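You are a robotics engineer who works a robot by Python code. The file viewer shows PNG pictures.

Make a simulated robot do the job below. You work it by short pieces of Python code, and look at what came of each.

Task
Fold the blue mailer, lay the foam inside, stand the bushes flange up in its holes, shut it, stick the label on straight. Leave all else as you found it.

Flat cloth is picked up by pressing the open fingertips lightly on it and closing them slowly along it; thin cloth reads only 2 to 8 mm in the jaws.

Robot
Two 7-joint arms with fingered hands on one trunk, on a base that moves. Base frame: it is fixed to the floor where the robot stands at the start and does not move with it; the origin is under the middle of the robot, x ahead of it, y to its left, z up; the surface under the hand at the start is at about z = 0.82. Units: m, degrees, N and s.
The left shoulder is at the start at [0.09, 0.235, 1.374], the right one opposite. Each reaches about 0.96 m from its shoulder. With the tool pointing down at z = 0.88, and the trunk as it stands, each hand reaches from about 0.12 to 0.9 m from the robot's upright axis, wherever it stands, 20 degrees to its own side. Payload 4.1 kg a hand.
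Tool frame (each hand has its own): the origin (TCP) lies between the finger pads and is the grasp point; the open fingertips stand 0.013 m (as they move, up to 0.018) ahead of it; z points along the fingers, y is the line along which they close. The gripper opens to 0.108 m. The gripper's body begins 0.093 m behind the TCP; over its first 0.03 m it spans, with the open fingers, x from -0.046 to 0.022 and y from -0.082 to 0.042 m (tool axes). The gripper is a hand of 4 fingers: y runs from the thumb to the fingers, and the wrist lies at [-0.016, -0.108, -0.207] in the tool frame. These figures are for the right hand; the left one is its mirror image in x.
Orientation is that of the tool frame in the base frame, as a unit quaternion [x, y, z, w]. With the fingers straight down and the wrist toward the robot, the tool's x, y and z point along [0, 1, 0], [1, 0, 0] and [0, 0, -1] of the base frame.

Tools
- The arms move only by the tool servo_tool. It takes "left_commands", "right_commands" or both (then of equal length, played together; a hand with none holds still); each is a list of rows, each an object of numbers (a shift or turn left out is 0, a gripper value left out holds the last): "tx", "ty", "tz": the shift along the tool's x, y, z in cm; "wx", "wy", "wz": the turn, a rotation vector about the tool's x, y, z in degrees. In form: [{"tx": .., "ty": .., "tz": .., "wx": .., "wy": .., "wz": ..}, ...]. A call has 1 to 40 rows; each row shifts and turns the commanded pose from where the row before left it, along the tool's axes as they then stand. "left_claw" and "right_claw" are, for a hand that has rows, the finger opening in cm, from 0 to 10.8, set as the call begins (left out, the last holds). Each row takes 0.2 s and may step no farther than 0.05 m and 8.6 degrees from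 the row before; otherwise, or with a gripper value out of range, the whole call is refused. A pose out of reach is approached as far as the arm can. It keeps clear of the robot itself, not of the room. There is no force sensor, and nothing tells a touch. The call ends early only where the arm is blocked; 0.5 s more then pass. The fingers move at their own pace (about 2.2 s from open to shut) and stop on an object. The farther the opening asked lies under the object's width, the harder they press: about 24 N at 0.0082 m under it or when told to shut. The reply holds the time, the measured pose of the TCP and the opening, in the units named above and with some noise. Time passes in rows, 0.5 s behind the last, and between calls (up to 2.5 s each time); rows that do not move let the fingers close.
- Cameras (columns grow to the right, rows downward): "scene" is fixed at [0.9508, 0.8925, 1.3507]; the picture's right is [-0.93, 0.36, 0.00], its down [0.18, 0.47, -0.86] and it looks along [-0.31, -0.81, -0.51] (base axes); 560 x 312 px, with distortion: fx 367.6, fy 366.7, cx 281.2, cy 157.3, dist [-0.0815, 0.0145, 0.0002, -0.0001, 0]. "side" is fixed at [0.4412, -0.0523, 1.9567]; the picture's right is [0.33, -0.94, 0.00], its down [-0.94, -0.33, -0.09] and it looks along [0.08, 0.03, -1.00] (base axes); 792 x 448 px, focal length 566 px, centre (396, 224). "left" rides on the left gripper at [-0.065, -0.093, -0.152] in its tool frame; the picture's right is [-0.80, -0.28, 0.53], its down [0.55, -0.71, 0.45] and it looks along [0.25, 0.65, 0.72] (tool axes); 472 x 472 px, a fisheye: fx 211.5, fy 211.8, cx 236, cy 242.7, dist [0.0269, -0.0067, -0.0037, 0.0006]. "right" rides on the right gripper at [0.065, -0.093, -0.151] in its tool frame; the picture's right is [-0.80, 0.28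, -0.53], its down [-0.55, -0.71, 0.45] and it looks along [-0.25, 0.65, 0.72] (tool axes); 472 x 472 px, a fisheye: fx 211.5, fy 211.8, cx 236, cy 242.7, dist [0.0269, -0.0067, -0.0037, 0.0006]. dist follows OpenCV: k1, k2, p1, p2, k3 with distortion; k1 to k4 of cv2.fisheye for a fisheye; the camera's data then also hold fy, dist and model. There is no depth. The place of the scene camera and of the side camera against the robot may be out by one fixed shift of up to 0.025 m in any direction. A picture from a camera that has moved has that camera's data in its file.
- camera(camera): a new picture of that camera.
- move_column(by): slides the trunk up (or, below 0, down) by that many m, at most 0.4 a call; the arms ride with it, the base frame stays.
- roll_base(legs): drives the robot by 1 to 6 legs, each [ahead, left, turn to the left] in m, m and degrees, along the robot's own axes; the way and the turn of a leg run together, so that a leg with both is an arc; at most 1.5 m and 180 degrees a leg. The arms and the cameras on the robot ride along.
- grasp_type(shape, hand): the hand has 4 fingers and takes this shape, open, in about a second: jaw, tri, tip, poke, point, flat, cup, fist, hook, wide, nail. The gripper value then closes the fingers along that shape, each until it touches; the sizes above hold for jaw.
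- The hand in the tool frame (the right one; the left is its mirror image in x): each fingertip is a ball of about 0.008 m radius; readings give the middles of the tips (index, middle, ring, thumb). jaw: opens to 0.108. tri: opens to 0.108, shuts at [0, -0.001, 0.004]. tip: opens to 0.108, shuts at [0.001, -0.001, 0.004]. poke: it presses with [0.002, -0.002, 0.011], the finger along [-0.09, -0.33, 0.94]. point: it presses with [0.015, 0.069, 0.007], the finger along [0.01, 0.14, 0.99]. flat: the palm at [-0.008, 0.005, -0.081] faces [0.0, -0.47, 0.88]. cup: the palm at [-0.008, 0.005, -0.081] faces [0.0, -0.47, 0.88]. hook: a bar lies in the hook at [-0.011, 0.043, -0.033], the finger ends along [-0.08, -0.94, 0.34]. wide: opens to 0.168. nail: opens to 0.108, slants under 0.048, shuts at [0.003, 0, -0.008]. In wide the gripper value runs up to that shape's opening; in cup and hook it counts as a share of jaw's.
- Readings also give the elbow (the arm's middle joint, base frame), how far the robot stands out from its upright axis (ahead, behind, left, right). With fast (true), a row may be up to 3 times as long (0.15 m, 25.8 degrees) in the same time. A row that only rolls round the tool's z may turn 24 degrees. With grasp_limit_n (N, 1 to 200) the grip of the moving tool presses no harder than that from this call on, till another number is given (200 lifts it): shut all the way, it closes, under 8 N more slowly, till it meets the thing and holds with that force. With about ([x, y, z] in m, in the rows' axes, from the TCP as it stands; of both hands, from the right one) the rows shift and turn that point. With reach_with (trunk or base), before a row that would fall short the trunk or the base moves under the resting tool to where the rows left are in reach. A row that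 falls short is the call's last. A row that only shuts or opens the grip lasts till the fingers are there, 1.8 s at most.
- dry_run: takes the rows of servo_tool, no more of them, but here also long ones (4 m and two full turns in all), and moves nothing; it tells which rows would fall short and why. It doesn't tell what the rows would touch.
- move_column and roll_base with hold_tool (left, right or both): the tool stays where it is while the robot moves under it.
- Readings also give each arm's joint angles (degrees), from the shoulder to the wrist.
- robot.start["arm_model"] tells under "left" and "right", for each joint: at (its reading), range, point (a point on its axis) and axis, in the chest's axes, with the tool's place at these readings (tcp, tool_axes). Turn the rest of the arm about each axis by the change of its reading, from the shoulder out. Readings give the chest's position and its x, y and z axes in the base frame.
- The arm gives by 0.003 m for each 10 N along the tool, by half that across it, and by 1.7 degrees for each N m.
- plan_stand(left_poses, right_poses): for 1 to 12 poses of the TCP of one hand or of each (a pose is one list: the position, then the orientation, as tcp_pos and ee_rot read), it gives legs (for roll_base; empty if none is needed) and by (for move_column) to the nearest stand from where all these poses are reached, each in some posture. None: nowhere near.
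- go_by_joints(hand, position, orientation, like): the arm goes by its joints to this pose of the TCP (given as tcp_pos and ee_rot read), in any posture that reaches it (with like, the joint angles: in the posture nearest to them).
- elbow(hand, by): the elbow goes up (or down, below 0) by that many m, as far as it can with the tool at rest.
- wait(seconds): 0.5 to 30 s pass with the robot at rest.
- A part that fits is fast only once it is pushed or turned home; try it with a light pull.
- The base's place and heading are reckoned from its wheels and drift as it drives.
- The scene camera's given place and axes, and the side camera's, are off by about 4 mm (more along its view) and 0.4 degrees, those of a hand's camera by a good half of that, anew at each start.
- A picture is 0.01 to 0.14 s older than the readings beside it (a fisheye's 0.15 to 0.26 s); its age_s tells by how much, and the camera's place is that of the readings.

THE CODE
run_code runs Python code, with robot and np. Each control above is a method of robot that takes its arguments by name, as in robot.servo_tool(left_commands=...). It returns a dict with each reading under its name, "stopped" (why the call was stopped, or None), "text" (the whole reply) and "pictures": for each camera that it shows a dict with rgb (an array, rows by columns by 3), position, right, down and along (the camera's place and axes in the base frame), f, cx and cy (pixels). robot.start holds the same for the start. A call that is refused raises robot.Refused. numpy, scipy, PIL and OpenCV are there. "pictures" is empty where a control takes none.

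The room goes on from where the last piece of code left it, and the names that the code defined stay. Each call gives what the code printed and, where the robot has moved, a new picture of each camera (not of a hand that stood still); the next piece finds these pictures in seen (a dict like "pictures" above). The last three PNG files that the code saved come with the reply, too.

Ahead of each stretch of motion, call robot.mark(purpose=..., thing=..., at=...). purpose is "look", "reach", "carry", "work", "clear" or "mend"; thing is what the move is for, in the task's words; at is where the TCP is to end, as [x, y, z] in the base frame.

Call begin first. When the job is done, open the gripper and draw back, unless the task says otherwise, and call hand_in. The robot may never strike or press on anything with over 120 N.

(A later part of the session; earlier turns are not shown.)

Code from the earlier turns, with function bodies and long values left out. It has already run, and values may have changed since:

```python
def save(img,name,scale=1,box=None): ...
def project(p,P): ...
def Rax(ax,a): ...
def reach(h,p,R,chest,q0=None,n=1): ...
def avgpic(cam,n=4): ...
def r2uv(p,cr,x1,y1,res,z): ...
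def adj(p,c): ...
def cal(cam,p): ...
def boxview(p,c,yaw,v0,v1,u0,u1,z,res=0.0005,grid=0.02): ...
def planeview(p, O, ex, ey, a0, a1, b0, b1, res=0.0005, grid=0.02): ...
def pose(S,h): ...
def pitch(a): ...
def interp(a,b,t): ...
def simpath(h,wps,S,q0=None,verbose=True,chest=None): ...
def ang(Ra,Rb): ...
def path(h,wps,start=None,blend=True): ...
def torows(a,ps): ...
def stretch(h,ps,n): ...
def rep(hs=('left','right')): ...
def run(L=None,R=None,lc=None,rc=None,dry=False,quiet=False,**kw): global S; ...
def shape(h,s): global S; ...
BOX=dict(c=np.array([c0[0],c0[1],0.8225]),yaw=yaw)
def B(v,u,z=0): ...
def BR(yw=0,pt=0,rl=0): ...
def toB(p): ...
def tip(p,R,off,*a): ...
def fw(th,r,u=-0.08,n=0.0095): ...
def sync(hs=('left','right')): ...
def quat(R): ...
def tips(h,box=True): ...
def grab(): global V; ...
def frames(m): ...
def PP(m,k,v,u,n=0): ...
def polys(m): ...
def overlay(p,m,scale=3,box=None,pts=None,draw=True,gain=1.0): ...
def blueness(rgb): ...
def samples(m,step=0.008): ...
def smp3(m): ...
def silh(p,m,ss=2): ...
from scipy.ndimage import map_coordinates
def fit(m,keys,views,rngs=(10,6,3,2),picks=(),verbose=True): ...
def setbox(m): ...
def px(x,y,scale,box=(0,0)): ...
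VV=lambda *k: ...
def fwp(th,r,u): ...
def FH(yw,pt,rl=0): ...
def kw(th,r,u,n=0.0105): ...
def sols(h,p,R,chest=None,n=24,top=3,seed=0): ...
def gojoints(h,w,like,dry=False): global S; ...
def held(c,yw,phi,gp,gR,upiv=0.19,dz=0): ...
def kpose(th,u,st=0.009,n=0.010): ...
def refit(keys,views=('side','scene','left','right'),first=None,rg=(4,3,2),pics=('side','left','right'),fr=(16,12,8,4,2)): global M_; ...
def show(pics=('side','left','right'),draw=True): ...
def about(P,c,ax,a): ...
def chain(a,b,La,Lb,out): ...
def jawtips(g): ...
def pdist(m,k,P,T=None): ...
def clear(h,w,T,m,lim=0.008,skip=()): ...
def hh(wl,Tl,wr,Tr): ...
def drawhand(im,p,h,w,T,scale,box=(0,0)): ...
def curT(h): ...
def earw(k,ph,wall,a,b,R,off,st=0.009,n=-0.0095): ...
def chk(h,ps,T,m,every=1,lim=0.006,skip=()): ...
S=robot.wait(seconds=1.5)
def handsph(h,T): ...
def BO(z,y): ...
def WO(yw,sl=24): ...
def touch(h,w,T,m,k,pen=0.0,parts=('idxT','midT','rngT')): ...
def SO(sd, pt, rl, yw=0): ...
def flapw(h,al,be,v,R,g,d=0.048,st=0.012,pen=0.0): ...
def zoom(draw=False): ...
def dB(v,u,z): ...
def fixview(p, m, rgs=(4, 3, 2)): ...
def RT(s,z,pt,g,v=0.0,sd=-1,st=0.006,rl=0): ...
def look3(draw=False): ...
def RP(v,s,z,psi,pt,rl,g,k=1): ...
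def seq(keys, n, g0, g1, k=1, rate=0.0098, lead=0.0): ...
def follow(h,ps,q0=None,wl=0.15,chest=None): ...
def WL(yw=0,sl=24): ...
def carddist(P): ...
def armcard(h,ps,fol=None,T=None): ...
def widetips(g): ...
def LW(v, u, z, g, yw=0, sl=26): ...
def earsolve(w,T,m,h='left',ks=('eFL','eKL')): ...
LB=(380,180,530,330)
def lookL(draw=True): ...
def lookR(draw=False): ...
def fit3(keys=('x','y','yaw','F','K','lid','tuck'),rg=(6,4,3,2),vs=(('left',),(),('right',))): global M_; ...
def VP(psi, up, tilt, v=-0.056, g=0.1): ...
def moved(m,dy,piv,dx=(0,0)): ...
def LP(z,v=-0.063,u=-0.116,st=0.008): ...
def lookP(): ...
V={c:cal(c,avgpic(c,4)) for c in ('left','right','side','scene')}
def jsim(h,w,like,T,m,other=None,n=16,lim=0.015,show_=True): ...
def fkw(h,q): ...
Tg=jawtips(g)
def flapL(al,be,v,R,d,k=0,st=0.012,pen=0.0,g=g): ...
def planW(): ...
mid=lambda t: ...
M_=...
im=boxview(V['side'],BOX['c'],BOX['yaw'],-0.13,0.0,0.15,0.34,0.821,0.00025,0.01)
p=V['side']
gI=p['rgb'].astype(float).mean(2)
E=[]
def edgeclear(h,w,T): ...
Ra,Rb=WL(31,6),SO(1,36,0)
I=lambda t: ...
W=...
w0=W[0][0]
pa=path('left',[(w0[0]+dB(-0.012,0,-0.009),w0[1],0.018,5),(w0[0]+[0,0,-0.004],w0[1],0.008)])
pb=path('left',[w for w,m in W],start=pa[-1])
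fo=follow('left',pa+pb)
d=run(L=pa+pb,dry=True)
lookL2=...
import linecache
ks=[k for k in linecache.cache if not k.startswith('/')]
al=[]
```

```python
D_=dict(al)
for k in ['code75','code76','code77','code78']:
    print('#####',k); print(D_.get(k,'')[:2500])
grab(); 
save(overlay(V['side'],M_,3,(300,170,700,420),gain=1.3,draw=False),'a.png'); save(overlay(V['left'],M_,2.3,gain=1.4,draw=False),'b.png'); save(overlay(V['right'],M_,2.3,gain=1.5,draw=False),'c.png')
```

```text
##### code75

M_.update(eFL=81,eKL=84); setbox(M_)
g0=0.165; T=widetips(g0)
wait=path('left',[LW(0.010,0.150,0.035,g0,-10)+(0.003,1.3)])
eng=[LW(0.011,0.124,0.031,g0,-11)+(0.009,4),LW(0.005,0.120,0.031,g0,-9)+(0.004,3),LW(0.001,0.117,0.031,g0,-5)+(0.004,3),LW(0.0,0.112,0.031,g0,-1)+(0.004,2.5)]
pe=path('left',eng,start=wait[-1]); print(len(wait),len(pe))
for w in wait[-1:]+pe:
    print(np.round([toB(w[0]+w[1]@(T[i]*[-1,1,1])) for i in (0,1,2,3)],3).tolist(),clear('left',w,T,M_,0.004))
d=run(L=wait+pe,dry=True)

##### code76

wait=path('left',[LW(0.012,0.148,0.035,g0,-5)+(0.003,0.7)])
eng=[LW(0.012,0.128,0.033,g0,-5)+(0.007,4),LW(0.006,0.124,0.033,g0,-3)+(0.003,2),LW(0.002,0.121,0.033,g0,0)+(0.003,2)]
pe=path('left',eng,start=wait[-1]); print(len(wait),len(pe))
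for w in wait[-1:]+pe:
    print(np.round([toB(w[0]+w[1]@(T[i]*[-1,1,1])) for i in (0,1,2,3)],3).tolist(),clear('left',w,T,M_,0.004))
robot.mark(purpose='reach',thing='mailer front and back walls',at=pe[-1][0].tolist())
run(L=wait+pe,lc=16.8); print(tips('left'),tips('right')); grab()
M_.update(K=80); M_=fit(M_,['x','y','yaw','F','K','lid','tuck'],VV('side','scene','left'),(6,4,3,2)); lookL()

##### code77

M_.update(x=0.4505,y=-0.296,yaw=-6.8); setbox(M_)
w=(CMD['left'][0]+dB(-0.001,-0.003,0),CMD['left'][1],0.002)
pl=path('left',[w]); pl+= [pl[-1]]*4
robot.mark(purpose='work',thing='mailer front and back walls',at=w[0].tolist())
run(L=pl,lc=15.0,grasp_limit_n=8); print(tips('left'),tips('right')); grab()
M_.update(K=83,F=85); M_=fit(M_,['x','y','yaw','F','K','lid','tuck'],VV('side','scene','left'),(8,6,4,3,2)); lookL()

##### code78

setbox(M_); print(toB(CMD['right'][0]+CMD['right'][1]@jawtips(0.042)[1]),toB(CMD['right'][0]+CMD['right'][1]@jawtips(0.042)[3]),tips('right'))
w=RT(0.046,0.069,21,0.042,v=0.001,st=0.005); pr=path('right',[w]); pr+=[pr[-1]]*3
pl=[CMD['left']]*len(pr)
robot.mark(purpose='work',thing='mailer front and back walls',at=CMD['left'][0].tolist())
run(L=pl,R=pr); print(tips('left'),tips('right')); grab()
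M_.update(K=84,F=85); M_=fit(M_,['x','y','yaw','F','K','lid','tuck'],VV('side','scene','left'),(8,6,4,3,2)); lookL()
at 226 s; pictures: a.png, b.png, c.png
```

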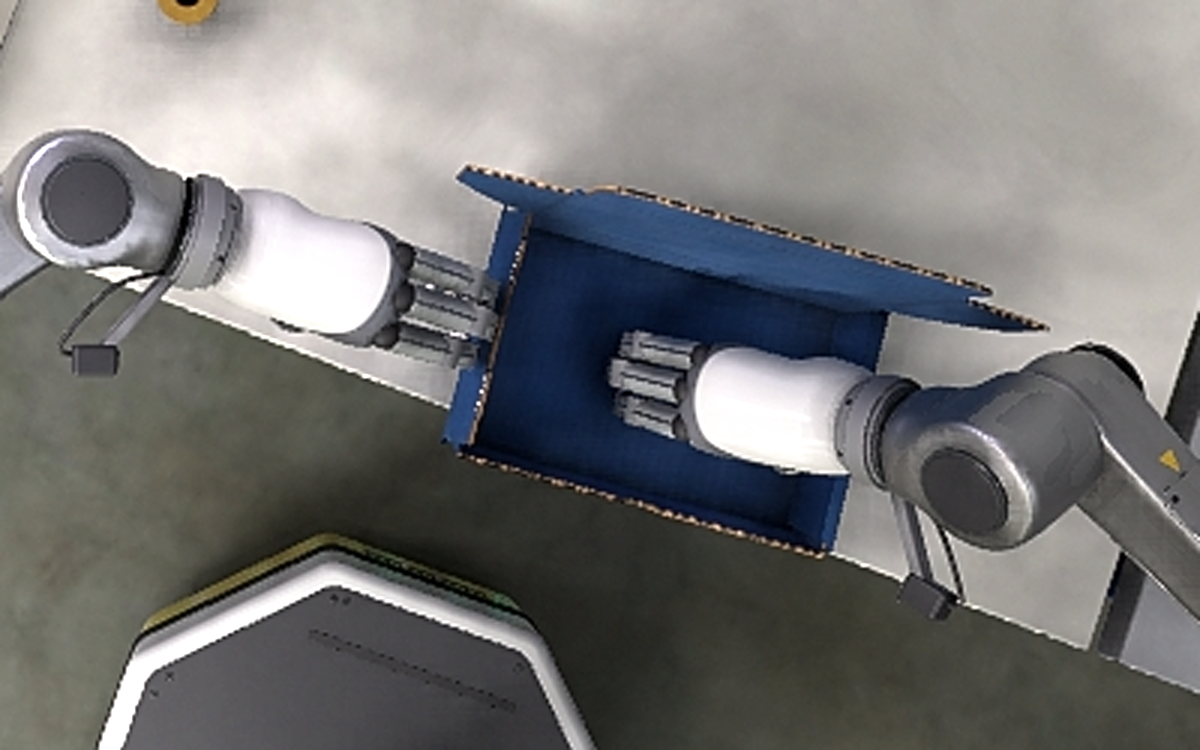

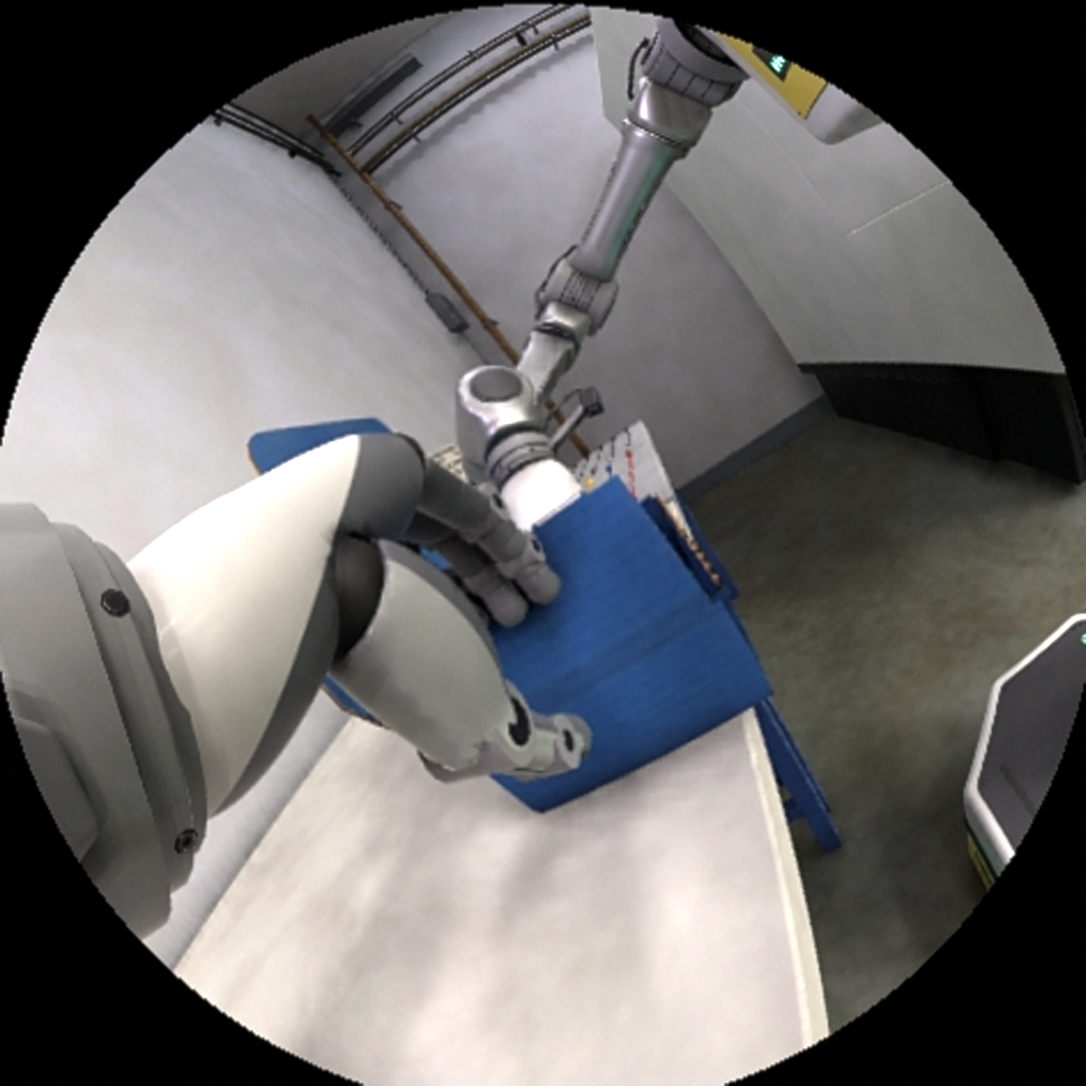

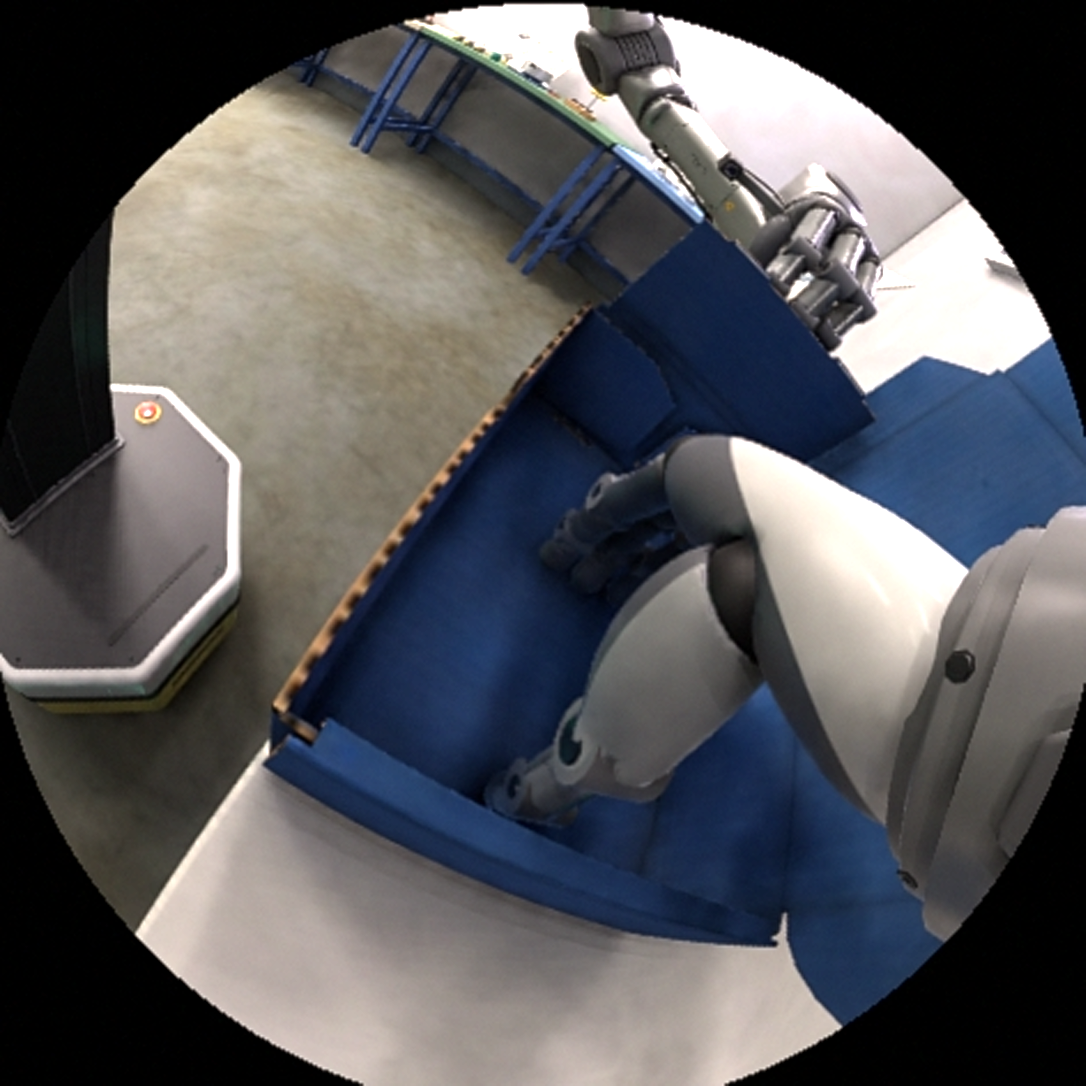

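```python
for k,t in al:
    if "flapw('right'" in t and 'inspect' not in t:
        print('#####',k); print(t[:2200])
M_.update(x=0.474,y=-0.3035,yaw=4.4,oL=82,tL=4,iL=4)
for vs in [('side','scene'),('side','scene','right'),('side','scene','left'),('side','scene','left','right')]:
    m=fit(M_,['x','y','yaw','F','K','lid','tuck','oL','tL','iL'],VV(*vs),(6,4,3,2))
```

```text
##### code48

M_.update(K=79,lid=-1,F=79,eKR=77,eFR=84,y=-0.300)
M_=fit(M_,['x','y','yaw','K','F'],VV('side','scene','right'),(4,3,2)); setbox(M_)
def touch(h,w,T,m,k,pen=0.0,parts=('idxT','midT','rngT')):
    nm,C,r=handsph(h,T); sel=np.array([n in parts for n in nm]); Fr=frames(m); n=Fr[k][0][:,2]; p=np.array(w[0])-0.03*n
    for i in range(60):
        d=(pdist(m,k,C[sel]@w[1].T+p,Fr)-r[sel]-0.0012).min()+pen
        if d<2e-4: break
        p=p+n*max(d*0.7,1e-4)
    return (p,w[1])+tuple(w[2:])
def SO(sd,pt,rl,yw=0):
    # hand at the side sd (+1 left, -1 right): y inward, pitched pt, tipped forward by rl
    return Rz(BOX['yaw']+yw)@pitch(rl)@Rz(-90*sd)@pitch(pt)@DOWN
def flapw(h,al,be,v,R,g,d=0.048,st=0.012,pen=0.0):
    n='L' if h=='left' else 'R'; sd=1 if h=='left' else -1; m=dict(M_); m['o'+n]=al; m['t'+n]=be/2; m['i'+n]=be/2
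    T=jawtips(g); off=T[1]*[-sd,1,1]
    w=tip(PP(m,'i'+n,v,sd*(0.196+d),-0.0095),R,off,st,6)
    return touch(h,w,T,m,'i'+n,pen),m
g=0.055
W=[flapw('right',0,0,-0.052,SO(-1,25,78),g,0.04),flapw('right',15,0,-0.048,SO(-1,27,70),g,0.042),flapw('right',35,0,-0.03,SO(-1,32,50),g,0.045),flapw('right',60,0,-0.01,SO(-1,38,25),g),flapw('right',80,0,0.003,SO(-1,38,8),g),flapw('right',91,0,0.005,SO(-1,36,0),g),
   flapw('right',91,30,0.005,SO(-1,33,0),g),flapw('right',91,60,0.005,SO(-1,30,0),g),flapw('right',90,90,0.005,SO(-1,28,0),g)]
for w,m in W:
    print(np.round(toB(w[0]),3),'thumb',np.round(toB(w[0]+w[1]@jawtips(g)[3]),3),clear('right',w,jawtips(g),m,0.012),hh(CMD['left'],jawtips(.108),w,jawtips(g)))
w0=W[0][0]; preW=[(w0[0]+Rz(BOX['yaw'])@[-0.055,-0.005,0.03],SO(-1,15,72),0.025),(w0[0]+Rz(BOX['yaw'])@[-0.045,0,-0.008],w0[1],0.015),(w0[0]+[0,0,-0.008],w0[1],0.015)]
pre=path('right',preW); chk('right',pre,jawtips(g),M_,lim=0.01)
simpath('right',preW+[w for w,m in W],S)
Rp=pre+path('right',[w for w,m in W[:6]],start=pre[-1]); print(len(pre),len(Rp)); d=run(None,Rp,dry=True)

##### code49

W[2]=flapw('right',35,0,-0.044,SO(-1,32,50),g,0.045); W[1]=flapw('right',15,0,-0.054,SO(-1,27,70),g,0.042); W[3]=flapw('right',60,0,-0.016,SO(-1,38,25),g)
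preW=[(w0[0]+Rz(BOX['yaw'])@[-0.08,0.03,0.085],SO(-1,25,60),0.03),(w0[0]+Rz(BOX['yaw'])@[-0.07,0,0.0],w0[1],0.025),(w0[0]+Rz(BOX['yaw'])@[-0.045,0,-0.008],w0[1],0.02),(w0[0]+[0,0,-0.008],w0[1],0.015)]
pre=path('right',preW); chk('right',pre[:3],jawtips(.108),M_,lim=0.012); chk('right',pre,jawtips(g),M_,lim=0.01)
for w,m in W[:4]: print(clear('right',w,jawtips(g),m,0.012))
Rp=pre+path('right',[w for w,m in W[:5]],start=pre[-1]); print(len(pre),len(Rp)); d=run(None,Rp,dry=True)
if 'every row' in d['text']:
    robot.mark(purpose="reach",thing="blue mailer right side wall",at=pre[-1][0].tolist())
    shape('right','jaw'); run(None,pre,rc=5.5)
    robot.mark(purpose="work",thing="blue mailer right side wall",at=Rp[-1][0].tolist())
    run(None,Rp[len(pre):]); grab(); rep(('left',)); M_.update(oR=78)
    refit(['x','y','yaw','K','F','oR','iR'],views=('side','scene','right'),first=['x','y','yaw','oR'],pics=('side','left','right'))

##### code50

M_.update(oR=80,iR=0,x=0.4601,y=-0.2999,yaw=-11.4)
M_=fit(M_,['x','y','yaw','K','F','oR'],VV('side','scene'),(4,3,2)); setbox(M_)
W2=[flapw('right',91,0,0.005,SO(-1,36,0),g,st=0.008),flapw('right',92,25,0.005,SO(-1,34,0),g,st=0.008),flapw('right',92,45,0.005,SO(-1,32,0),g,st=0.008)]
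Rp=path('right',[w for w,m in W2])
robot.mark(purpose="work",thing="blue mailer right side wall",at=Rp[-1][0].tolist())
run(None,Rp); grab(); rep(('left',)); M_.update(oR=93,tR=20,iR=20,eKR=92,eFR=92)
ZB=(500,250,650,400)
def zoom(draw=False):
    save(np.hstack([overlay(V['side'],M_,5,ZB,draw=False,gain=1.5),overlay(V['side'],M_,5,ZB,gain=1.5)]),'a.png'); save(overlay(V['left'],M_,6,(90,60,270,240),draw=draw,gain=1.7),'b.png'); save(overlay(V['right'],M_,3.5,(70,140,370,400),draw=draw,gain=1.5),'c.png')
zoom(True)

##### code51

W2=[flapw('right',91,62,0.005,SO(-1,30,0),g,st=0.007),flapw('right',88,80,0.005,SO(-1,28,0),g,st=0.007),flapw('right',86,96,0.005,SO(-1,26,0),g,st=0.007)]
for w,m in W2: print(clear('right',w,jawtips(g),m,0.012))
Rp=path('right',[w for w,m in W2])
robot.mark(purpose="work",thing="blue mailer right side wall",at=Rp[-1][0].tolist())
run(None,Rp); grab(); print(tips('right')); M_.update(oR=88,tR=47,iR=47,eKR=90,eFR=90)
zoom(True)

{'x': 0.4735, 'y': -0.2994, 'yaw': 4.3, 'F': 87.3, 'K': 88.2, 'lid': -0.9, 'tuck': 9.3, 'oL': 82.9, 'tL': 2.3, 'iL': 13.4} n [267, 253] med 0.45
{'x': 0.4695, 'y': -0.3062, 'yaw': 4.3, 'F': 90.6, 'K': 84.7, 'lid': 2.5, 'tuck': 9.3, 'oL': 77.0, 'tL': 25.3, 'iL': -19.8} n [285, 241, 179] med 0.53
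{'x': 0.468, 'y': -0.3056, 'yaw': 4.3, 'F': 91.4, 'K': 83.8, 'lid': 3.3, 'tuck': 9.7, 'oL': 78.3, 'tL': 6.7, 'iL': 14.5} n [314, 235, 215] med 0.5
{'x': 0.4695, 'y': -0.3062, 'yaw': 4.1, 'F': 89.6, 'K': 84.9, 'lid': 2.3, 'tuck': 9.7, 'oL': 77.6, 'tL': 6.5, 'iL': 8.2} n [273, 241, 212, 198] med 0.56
at 226 s; pictures: none, as the robot has not moved
```

```python
V['side']=cal('side',avgpic('side',5)); V['scene']=cal('scene',avgpic('scene',5))
m=dict(M_); m.update(F=88,K=89,oL=82,tL=5,iL=8)
m=fit(m,['x','y','yaw','F','K','lid','tuck','oL','iL','dL','dR'],VV('side','scene'),(6,4,3,2))
save(overlay(V['side'],m,6,(430,205,670,375),gain=1.3),'a.png'); save(overlay(V['scene'],m,8,(220,30,360,140),gain=1.3),'b.png'); save(overlay(V['left'],m,3.5,(130,140,400,400),gain=1.5),'c.png')
print(tips('left'),tips('right'))
```

```text
{'x': 0.4737, 'y': -0.2991, 'yaw': 4.4, 'F': 87.0, 'K': 86.4, 'lid': 1.8, 'tuck': 8.3, 'oL': 82.9, 'iL': 80.0, 'dL': 5.9, 'dR': 6.6} n [269, 268] med 0.45
[[-0.0196  0.1339  0.1204]
 [-0.0005  0.1355  0.1203]
 [ 0.016   0.1355  0.1251]
 [-0.0078  0.1888  0.084 ]] [[-0.0229  0.0116  0.007 ]
 [-0.0045  0.0126  0.0076]
 [ 0.0114  0.0132  0.0133]
 [-0.0063 -0.0933  0.0097]]
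at 226 s; pictures: a.png, b.png, c.png
```

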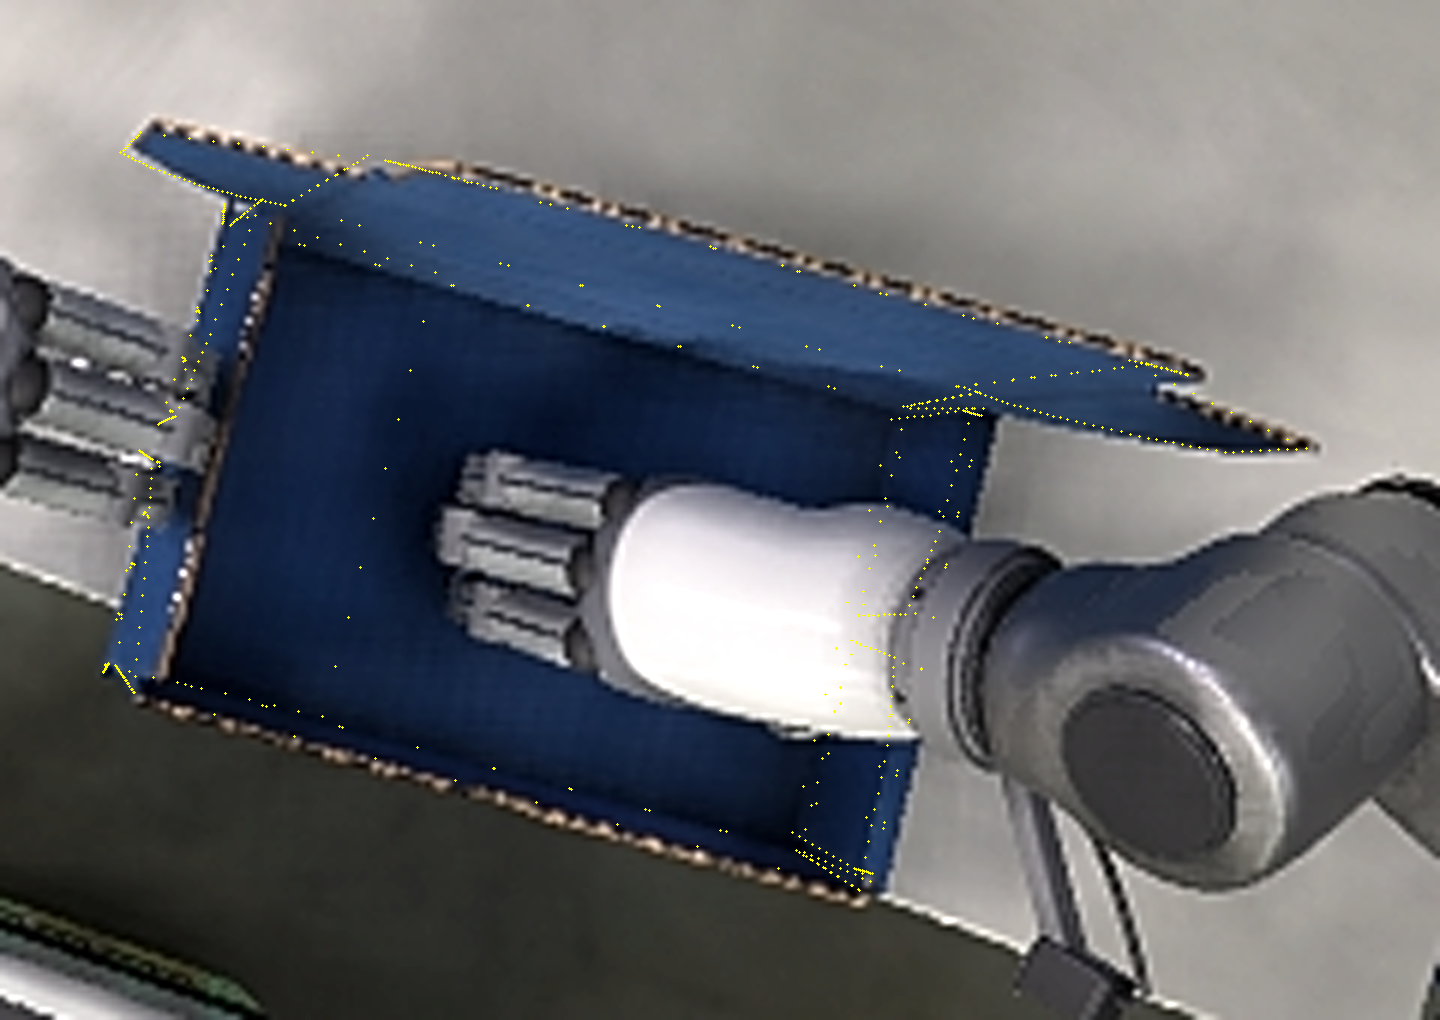

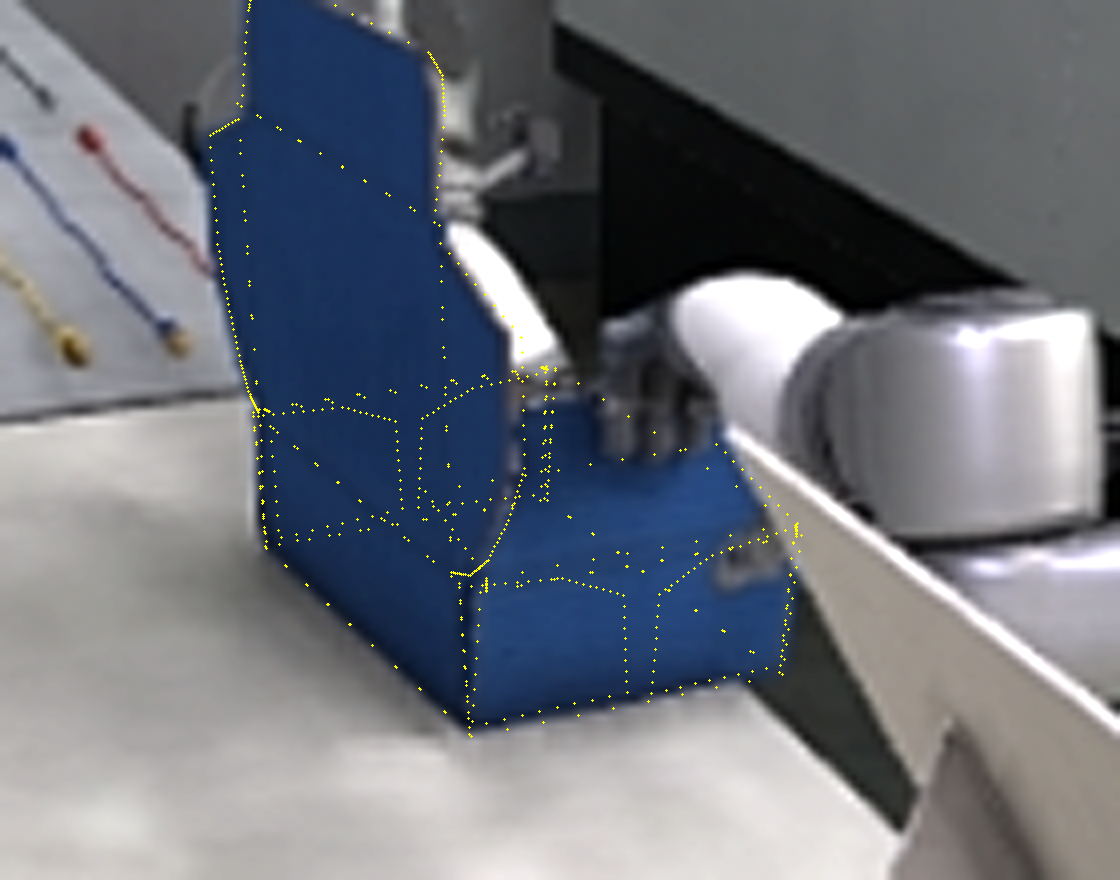

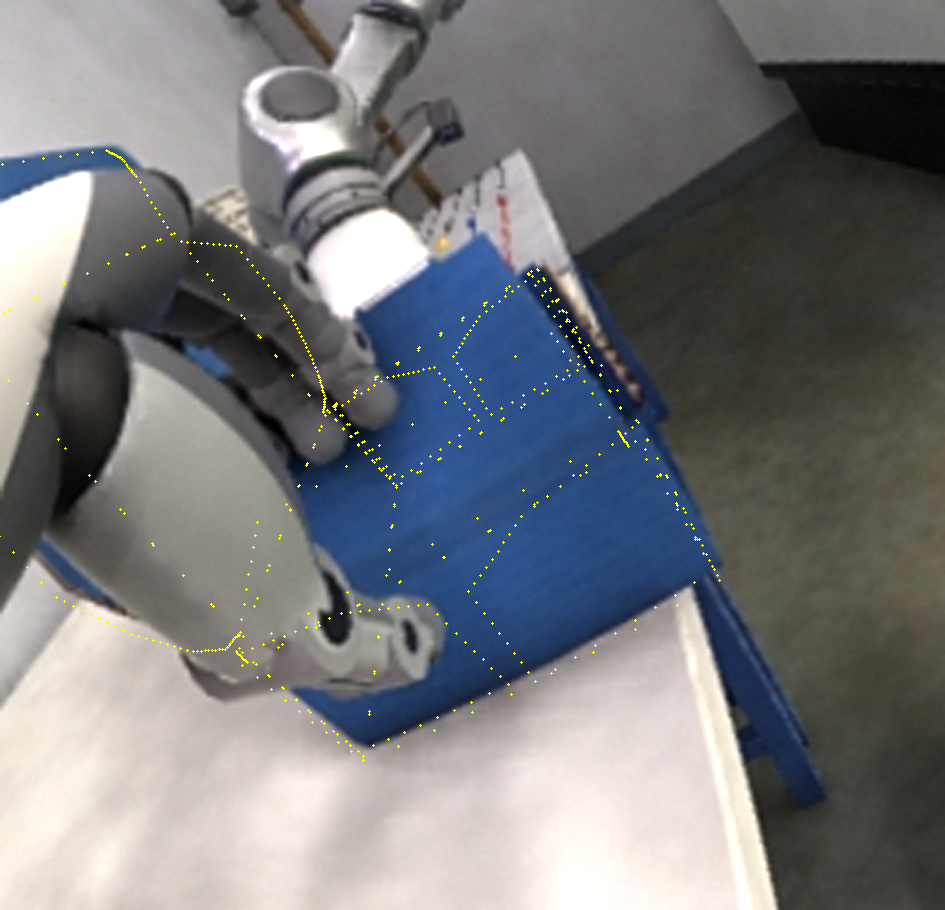

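```python
M_.update(x=0.4735,y=-0.3025,yaw=4.4,F=87.5,K=88,lid=0.5,tuck=8,oL=82,tL=4,iL=6,dL=4,dR=5); setbox(M_); g=0.052; Tg=jawtips(g)
print(tips('left'),tips('right'))
W2=[flapw('left',88,14,-0.003,SO(1,35,0),g,st=0.008),flapw('left',91,28,-0.002,SO(1,34,0),g,st=0.008),flapw('left',91,45,-0.001,SO(1,32,0),g,st=0.008),flapw('left',91,62,0.0,SO(1,30,0),g,st=0.007),flapw('left',89,80,0.0,SO(1,28,0),g,st=0.007),flapw('left',88,96,0.0,SO(1,26,0),g,st=0.007)]
wr=pose(S,'right'); Tr=curT('right')
for w,m in W2: print(np.round([toB(w[0]+w[1]@(Tg[i]*[-1,1,1])) for i in (1,3)],3).tolist(),clear('left',w,Tg,m,0.012),hh(w,Tg,wr,Tr),[c for c in clear('right',wr,Tr,m,0.03) if 'iL' in c])
for w in [RT(0.046,0.058,14,0.042,sd=1),RT(0.045,0.043,5,0.042,sd=1)]:
    print(np.round([toB(w[0]+w[1]@(jawtips(.042)[i]*[-1,1,1])) for i in (1,3)],3).tolist(),hh(w,jawtips(.042),wr,Tr))
for be in (100,110,120,130,140):
    m=dict(M_); m.update(oL=88,tL=be/2,iL=be/2); print(be,[c for c in clear('right',wr,Tr,m,0.03) if 'iL' in c])
Lp=path('left',[w for w,m in W2]); print(len(Lp)); fo=follow('left',Lp); print(fo[-1],max(o[1] for o in fo),min(armcard('left',Lp,fo))); d=run(L=Lp,dry=True)
```

```text
[[-0.0213  0.1347  0.1204]
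 [-0.0022  0.1364  0.1203]
 [ 0.0143  0.1363  0.1251]
 [-0.0095  0.1896  0.084 ]] [[-0.0247  0.0124  0.007 ]
 [-0.0064  0.0135  0.0076]
 [ 0.0096  0.014   0.0133]
 [-0.0082 -0.0925  0.0097]]
[[-0.003, 0.121, 0.124], [-0.012, 0.177, 0.086]] ['iL:midT 0'] midT-mid 97 []
[[-0.002, 0.102, 0.121], [-0.011, 0.159, 0.085]] ['iL:midT 0'] midT-mid 80 []
[[-0.001, 0.088, 0.115], [-0.01, 0.146, 0.08]] ['iL:midT 0'] midT-mid 66 []
[[0.0, 0.077, 0.104], [-0.009, 0.136, 0.072]] ['eFL:thbT 10', 'oL:thbT 9', 'tL:thbT 9', 'iL:idxT 0'] midT-mid 50 []
[[-0.0, 0.072, 0.092], [-0.009, 0.133, 0.062]] ['eFL:thbT -0', 'eKL:thbT 10', 'oL:thbT 2', 'tL:thbT 4', 'iL:idxT 0'] midT-mid 39 ['iL:rng 25']
[[-0.0, 0.07, 0.079], [-0.009, 0.131, 0.051]] ['eFL:thbT -7', 'eKL:thbT 7', 'oL:thbT -0', 'tL:thbT 6', 'iL:idxT 0'] midT-mid 30 ['iL:mid 14']
[[0.0, 0.074, 0.058], [-0.01, 0.13, 0.046]] midT-mid 26
[[0.0, 0.075, 0.043], [-0.01, 0.133, 0.039]] midT-mid 16
100 ['iL:mid 12']
110 ['iL:mid 15']
120 ['iL:midT 23']
130 []
140 []
11
([29, 50, -48, 95, -63, 45, 104], 1, 0.0) 1 115
every row is in reach
left fingertips at the last pose, as now bent (base frame): [[0.449, -0.233, 0.901], [0.468, -0.23, 0.901], [0.485, -0.229, 0.906], [0.456, -0.172, 0.874]]
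at 226 s; pictures: scene, side
```

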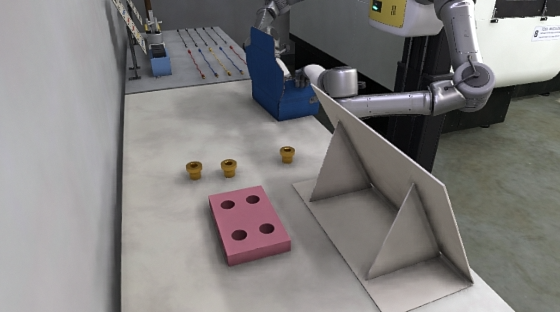

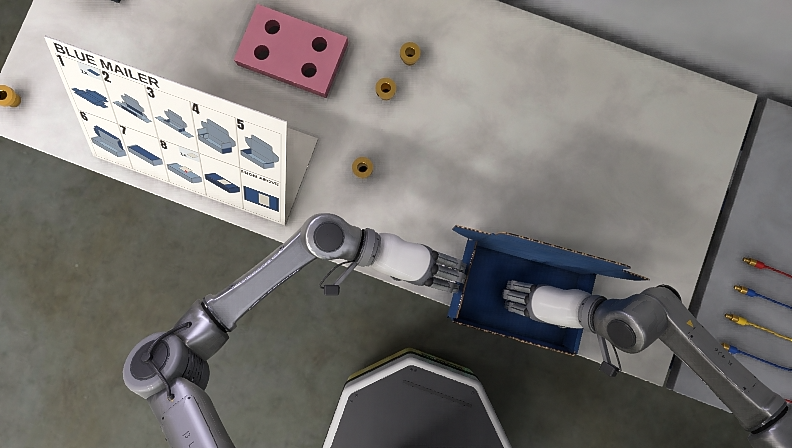

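```python
Lp=path('left',[(w[0],w[1],0.0065,5) for w,m in W2]); print(len(Lp))
robot.mark(purpose='work',thing='mailer left inner wall',at=Lp[-1][0].tolist())
run(L=Lp); print(tips('left'),tips('right')); grab(); M_.update(oL=88,tL=48,iL=48,eFL=89,eKL=89)
m=fit(M_,['x','y','yaw','F','K','lid','tuck'],VV('side','scene'),(6,4,3,2))
lookL2(True)
```

```text
13
left tcp [ 0.4548 -0.1995  0.8912] err mm [-0.9  2.4 -0.4] deg 0.2 gap 0.0505 q [28, 50, -47, 95, -63, 46, 103] elbow [0.21 0.21 1.05]
[[-0.0196  0.0727  0.0786]
 [-0.0008  0.0716  0.0789]
 [ 0.0159  0.0729  0.0825]
 [-0.0077  0.1325  0.051 ]] [[-0.0249  0.0122  0.0073]
 [-0.0065  0.0133  0.0079]
 [ 0.0094  0.0138  0.0136]
 [-0.0083 -0.0927  0.01  ]]
{'x': 0.4739, 'y': -0.3003, 'yaw': 4.3, 'F': 87.0, 'K': 87.3, 'lid': 0.5, 'tuck': 8.6} n [253, 250] med 0.31
at 229 s; pictures: scene, left, side, a.png, b.png, c.png
```

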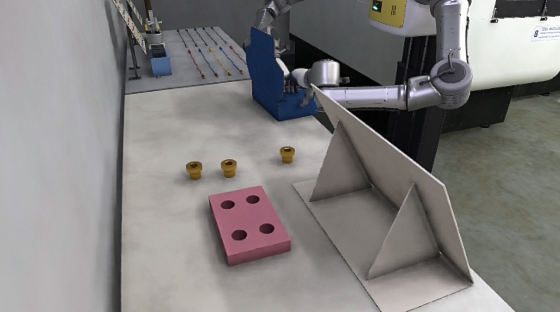

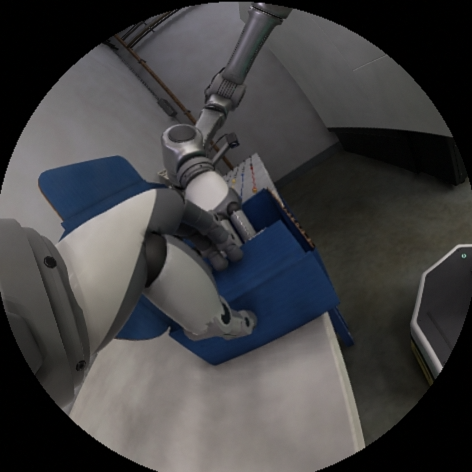

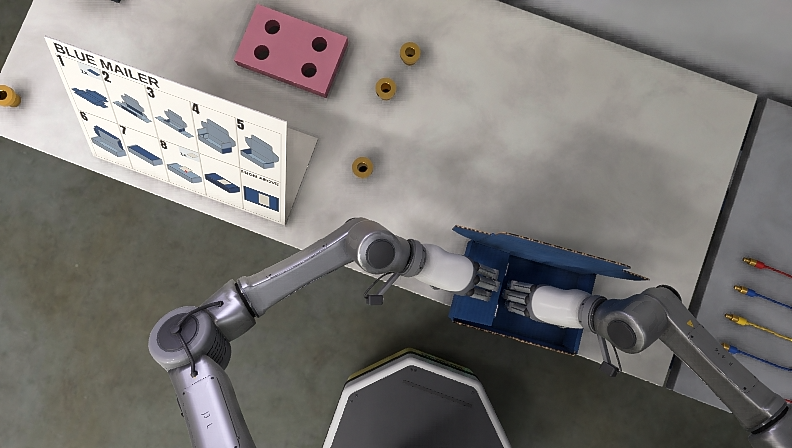

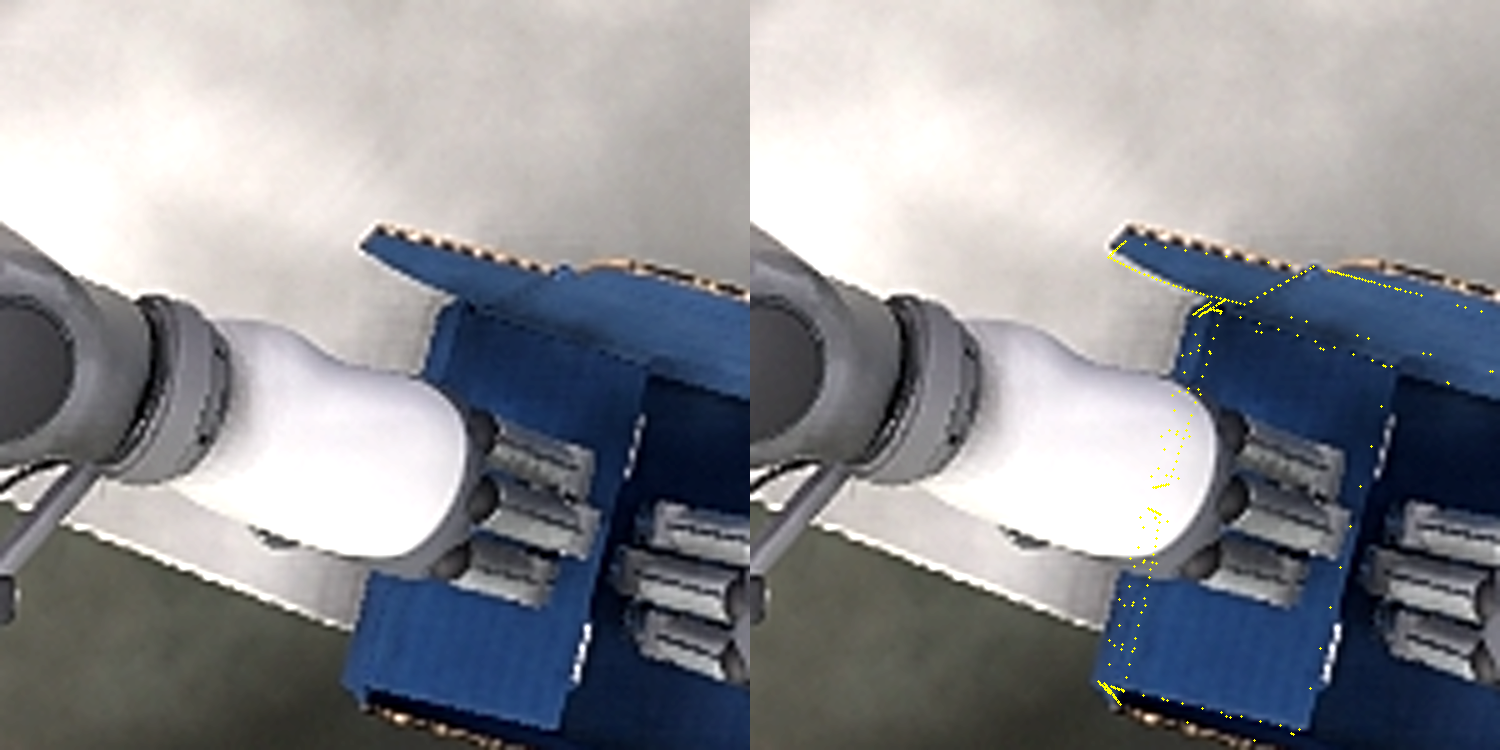

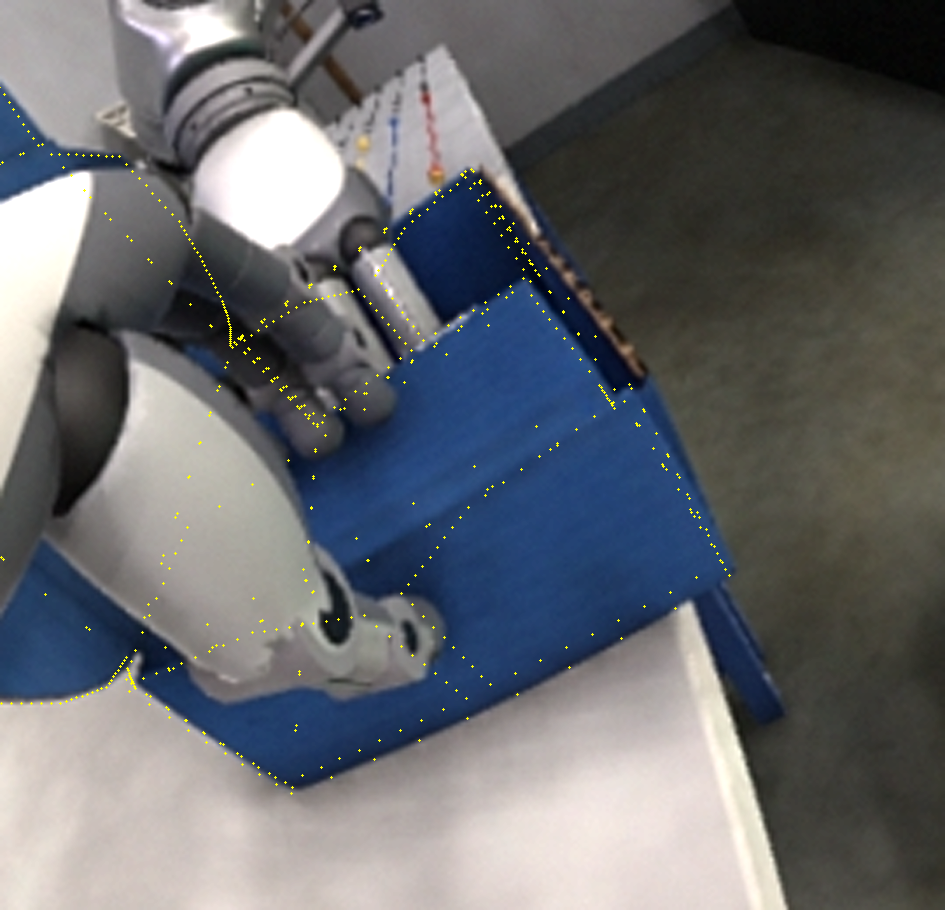

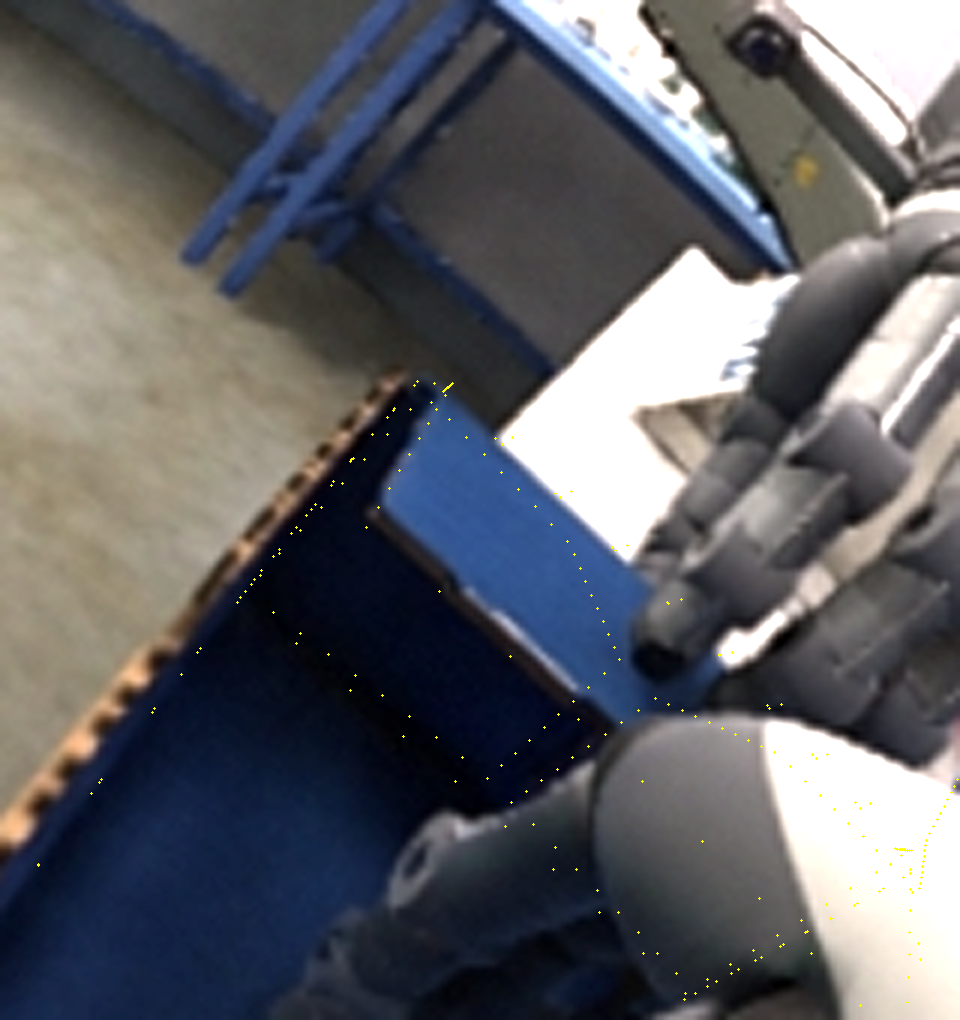

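```python
M_.update(y=-0.3025,x=0.4738); setbox(M_)
pl=path('left',[RT(0.046,0.058,14,0.042,v=0.0,sd=1),RT(0.044,0.043,5,0.042,v=0.0,sd=1)])
fo=follow('left',pl); print(len(pl),fo[-1],[hh(w,jawtips(.042),pose(S,'right'),curT('right')) for w in pl[::2]+pl[-1:]])
d=run(L=pl,dry=True)
if 'every row' in d['text']:
    robot.mark(purpose='work',thing='mailer left inner wall',at=pl[-1][0].tolist())
    run(L=pl,lc=4.2); print(tips('left'),tips('right')); grab(); M_.update(tL=50,iL=85)
    m=fit(M_,['x','y','yaw','F','K','lid','tuck'],VV('side','scene'),(6,4,3,2)); lookL2(False)
```

```text
6 ([44, 52, -62, 97, -84, 47, 130], 4, 0.0) ['midT-mid 32', 'midT-mid 28', 'midT-mid 21', 'midT-mid 17']
every row is in reach
left fingertips at the last pose, as now bent (base frame): [[0.449, -0.231, 0.866], [0.468, -0.23, 0.866], [0.485, -0.229, 0.87], [0.456, -0.164, 0.862]]
left tcp [ 0.4552 -0.1978  0.8693] err mm [-0.6  0.7  1.3] deg 0.3 gap 0.0421 q [44, 53, -61, 98, -84, 47, 130] elbow [0.27 0.2  1.11]
[[-0.0196  0.0764  0.0442]
 [-0.0005  0.0754  0.0436]
 [ 0.0177  0.0774  0.0489]
 [-0.0084  0.1343  0.0406]] [[-0.025   0.012   0.0077]
 [-0.0066  0.0131  0.0083]
 [ 0.0093  0.0136  0.014 ]
 [-0.0084 -0.0928  0.0102]]
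{'x': 0.4728, 'y': -0.2996, 'yaw': 4.3, 'F': 88.4, 'K': 86.2, 'lid': 1.8, 'tuck': 8.5} n [260, 258] med 0.49
at 230 s; pictures: scene, left, side, a.png, b.png, c.png
```

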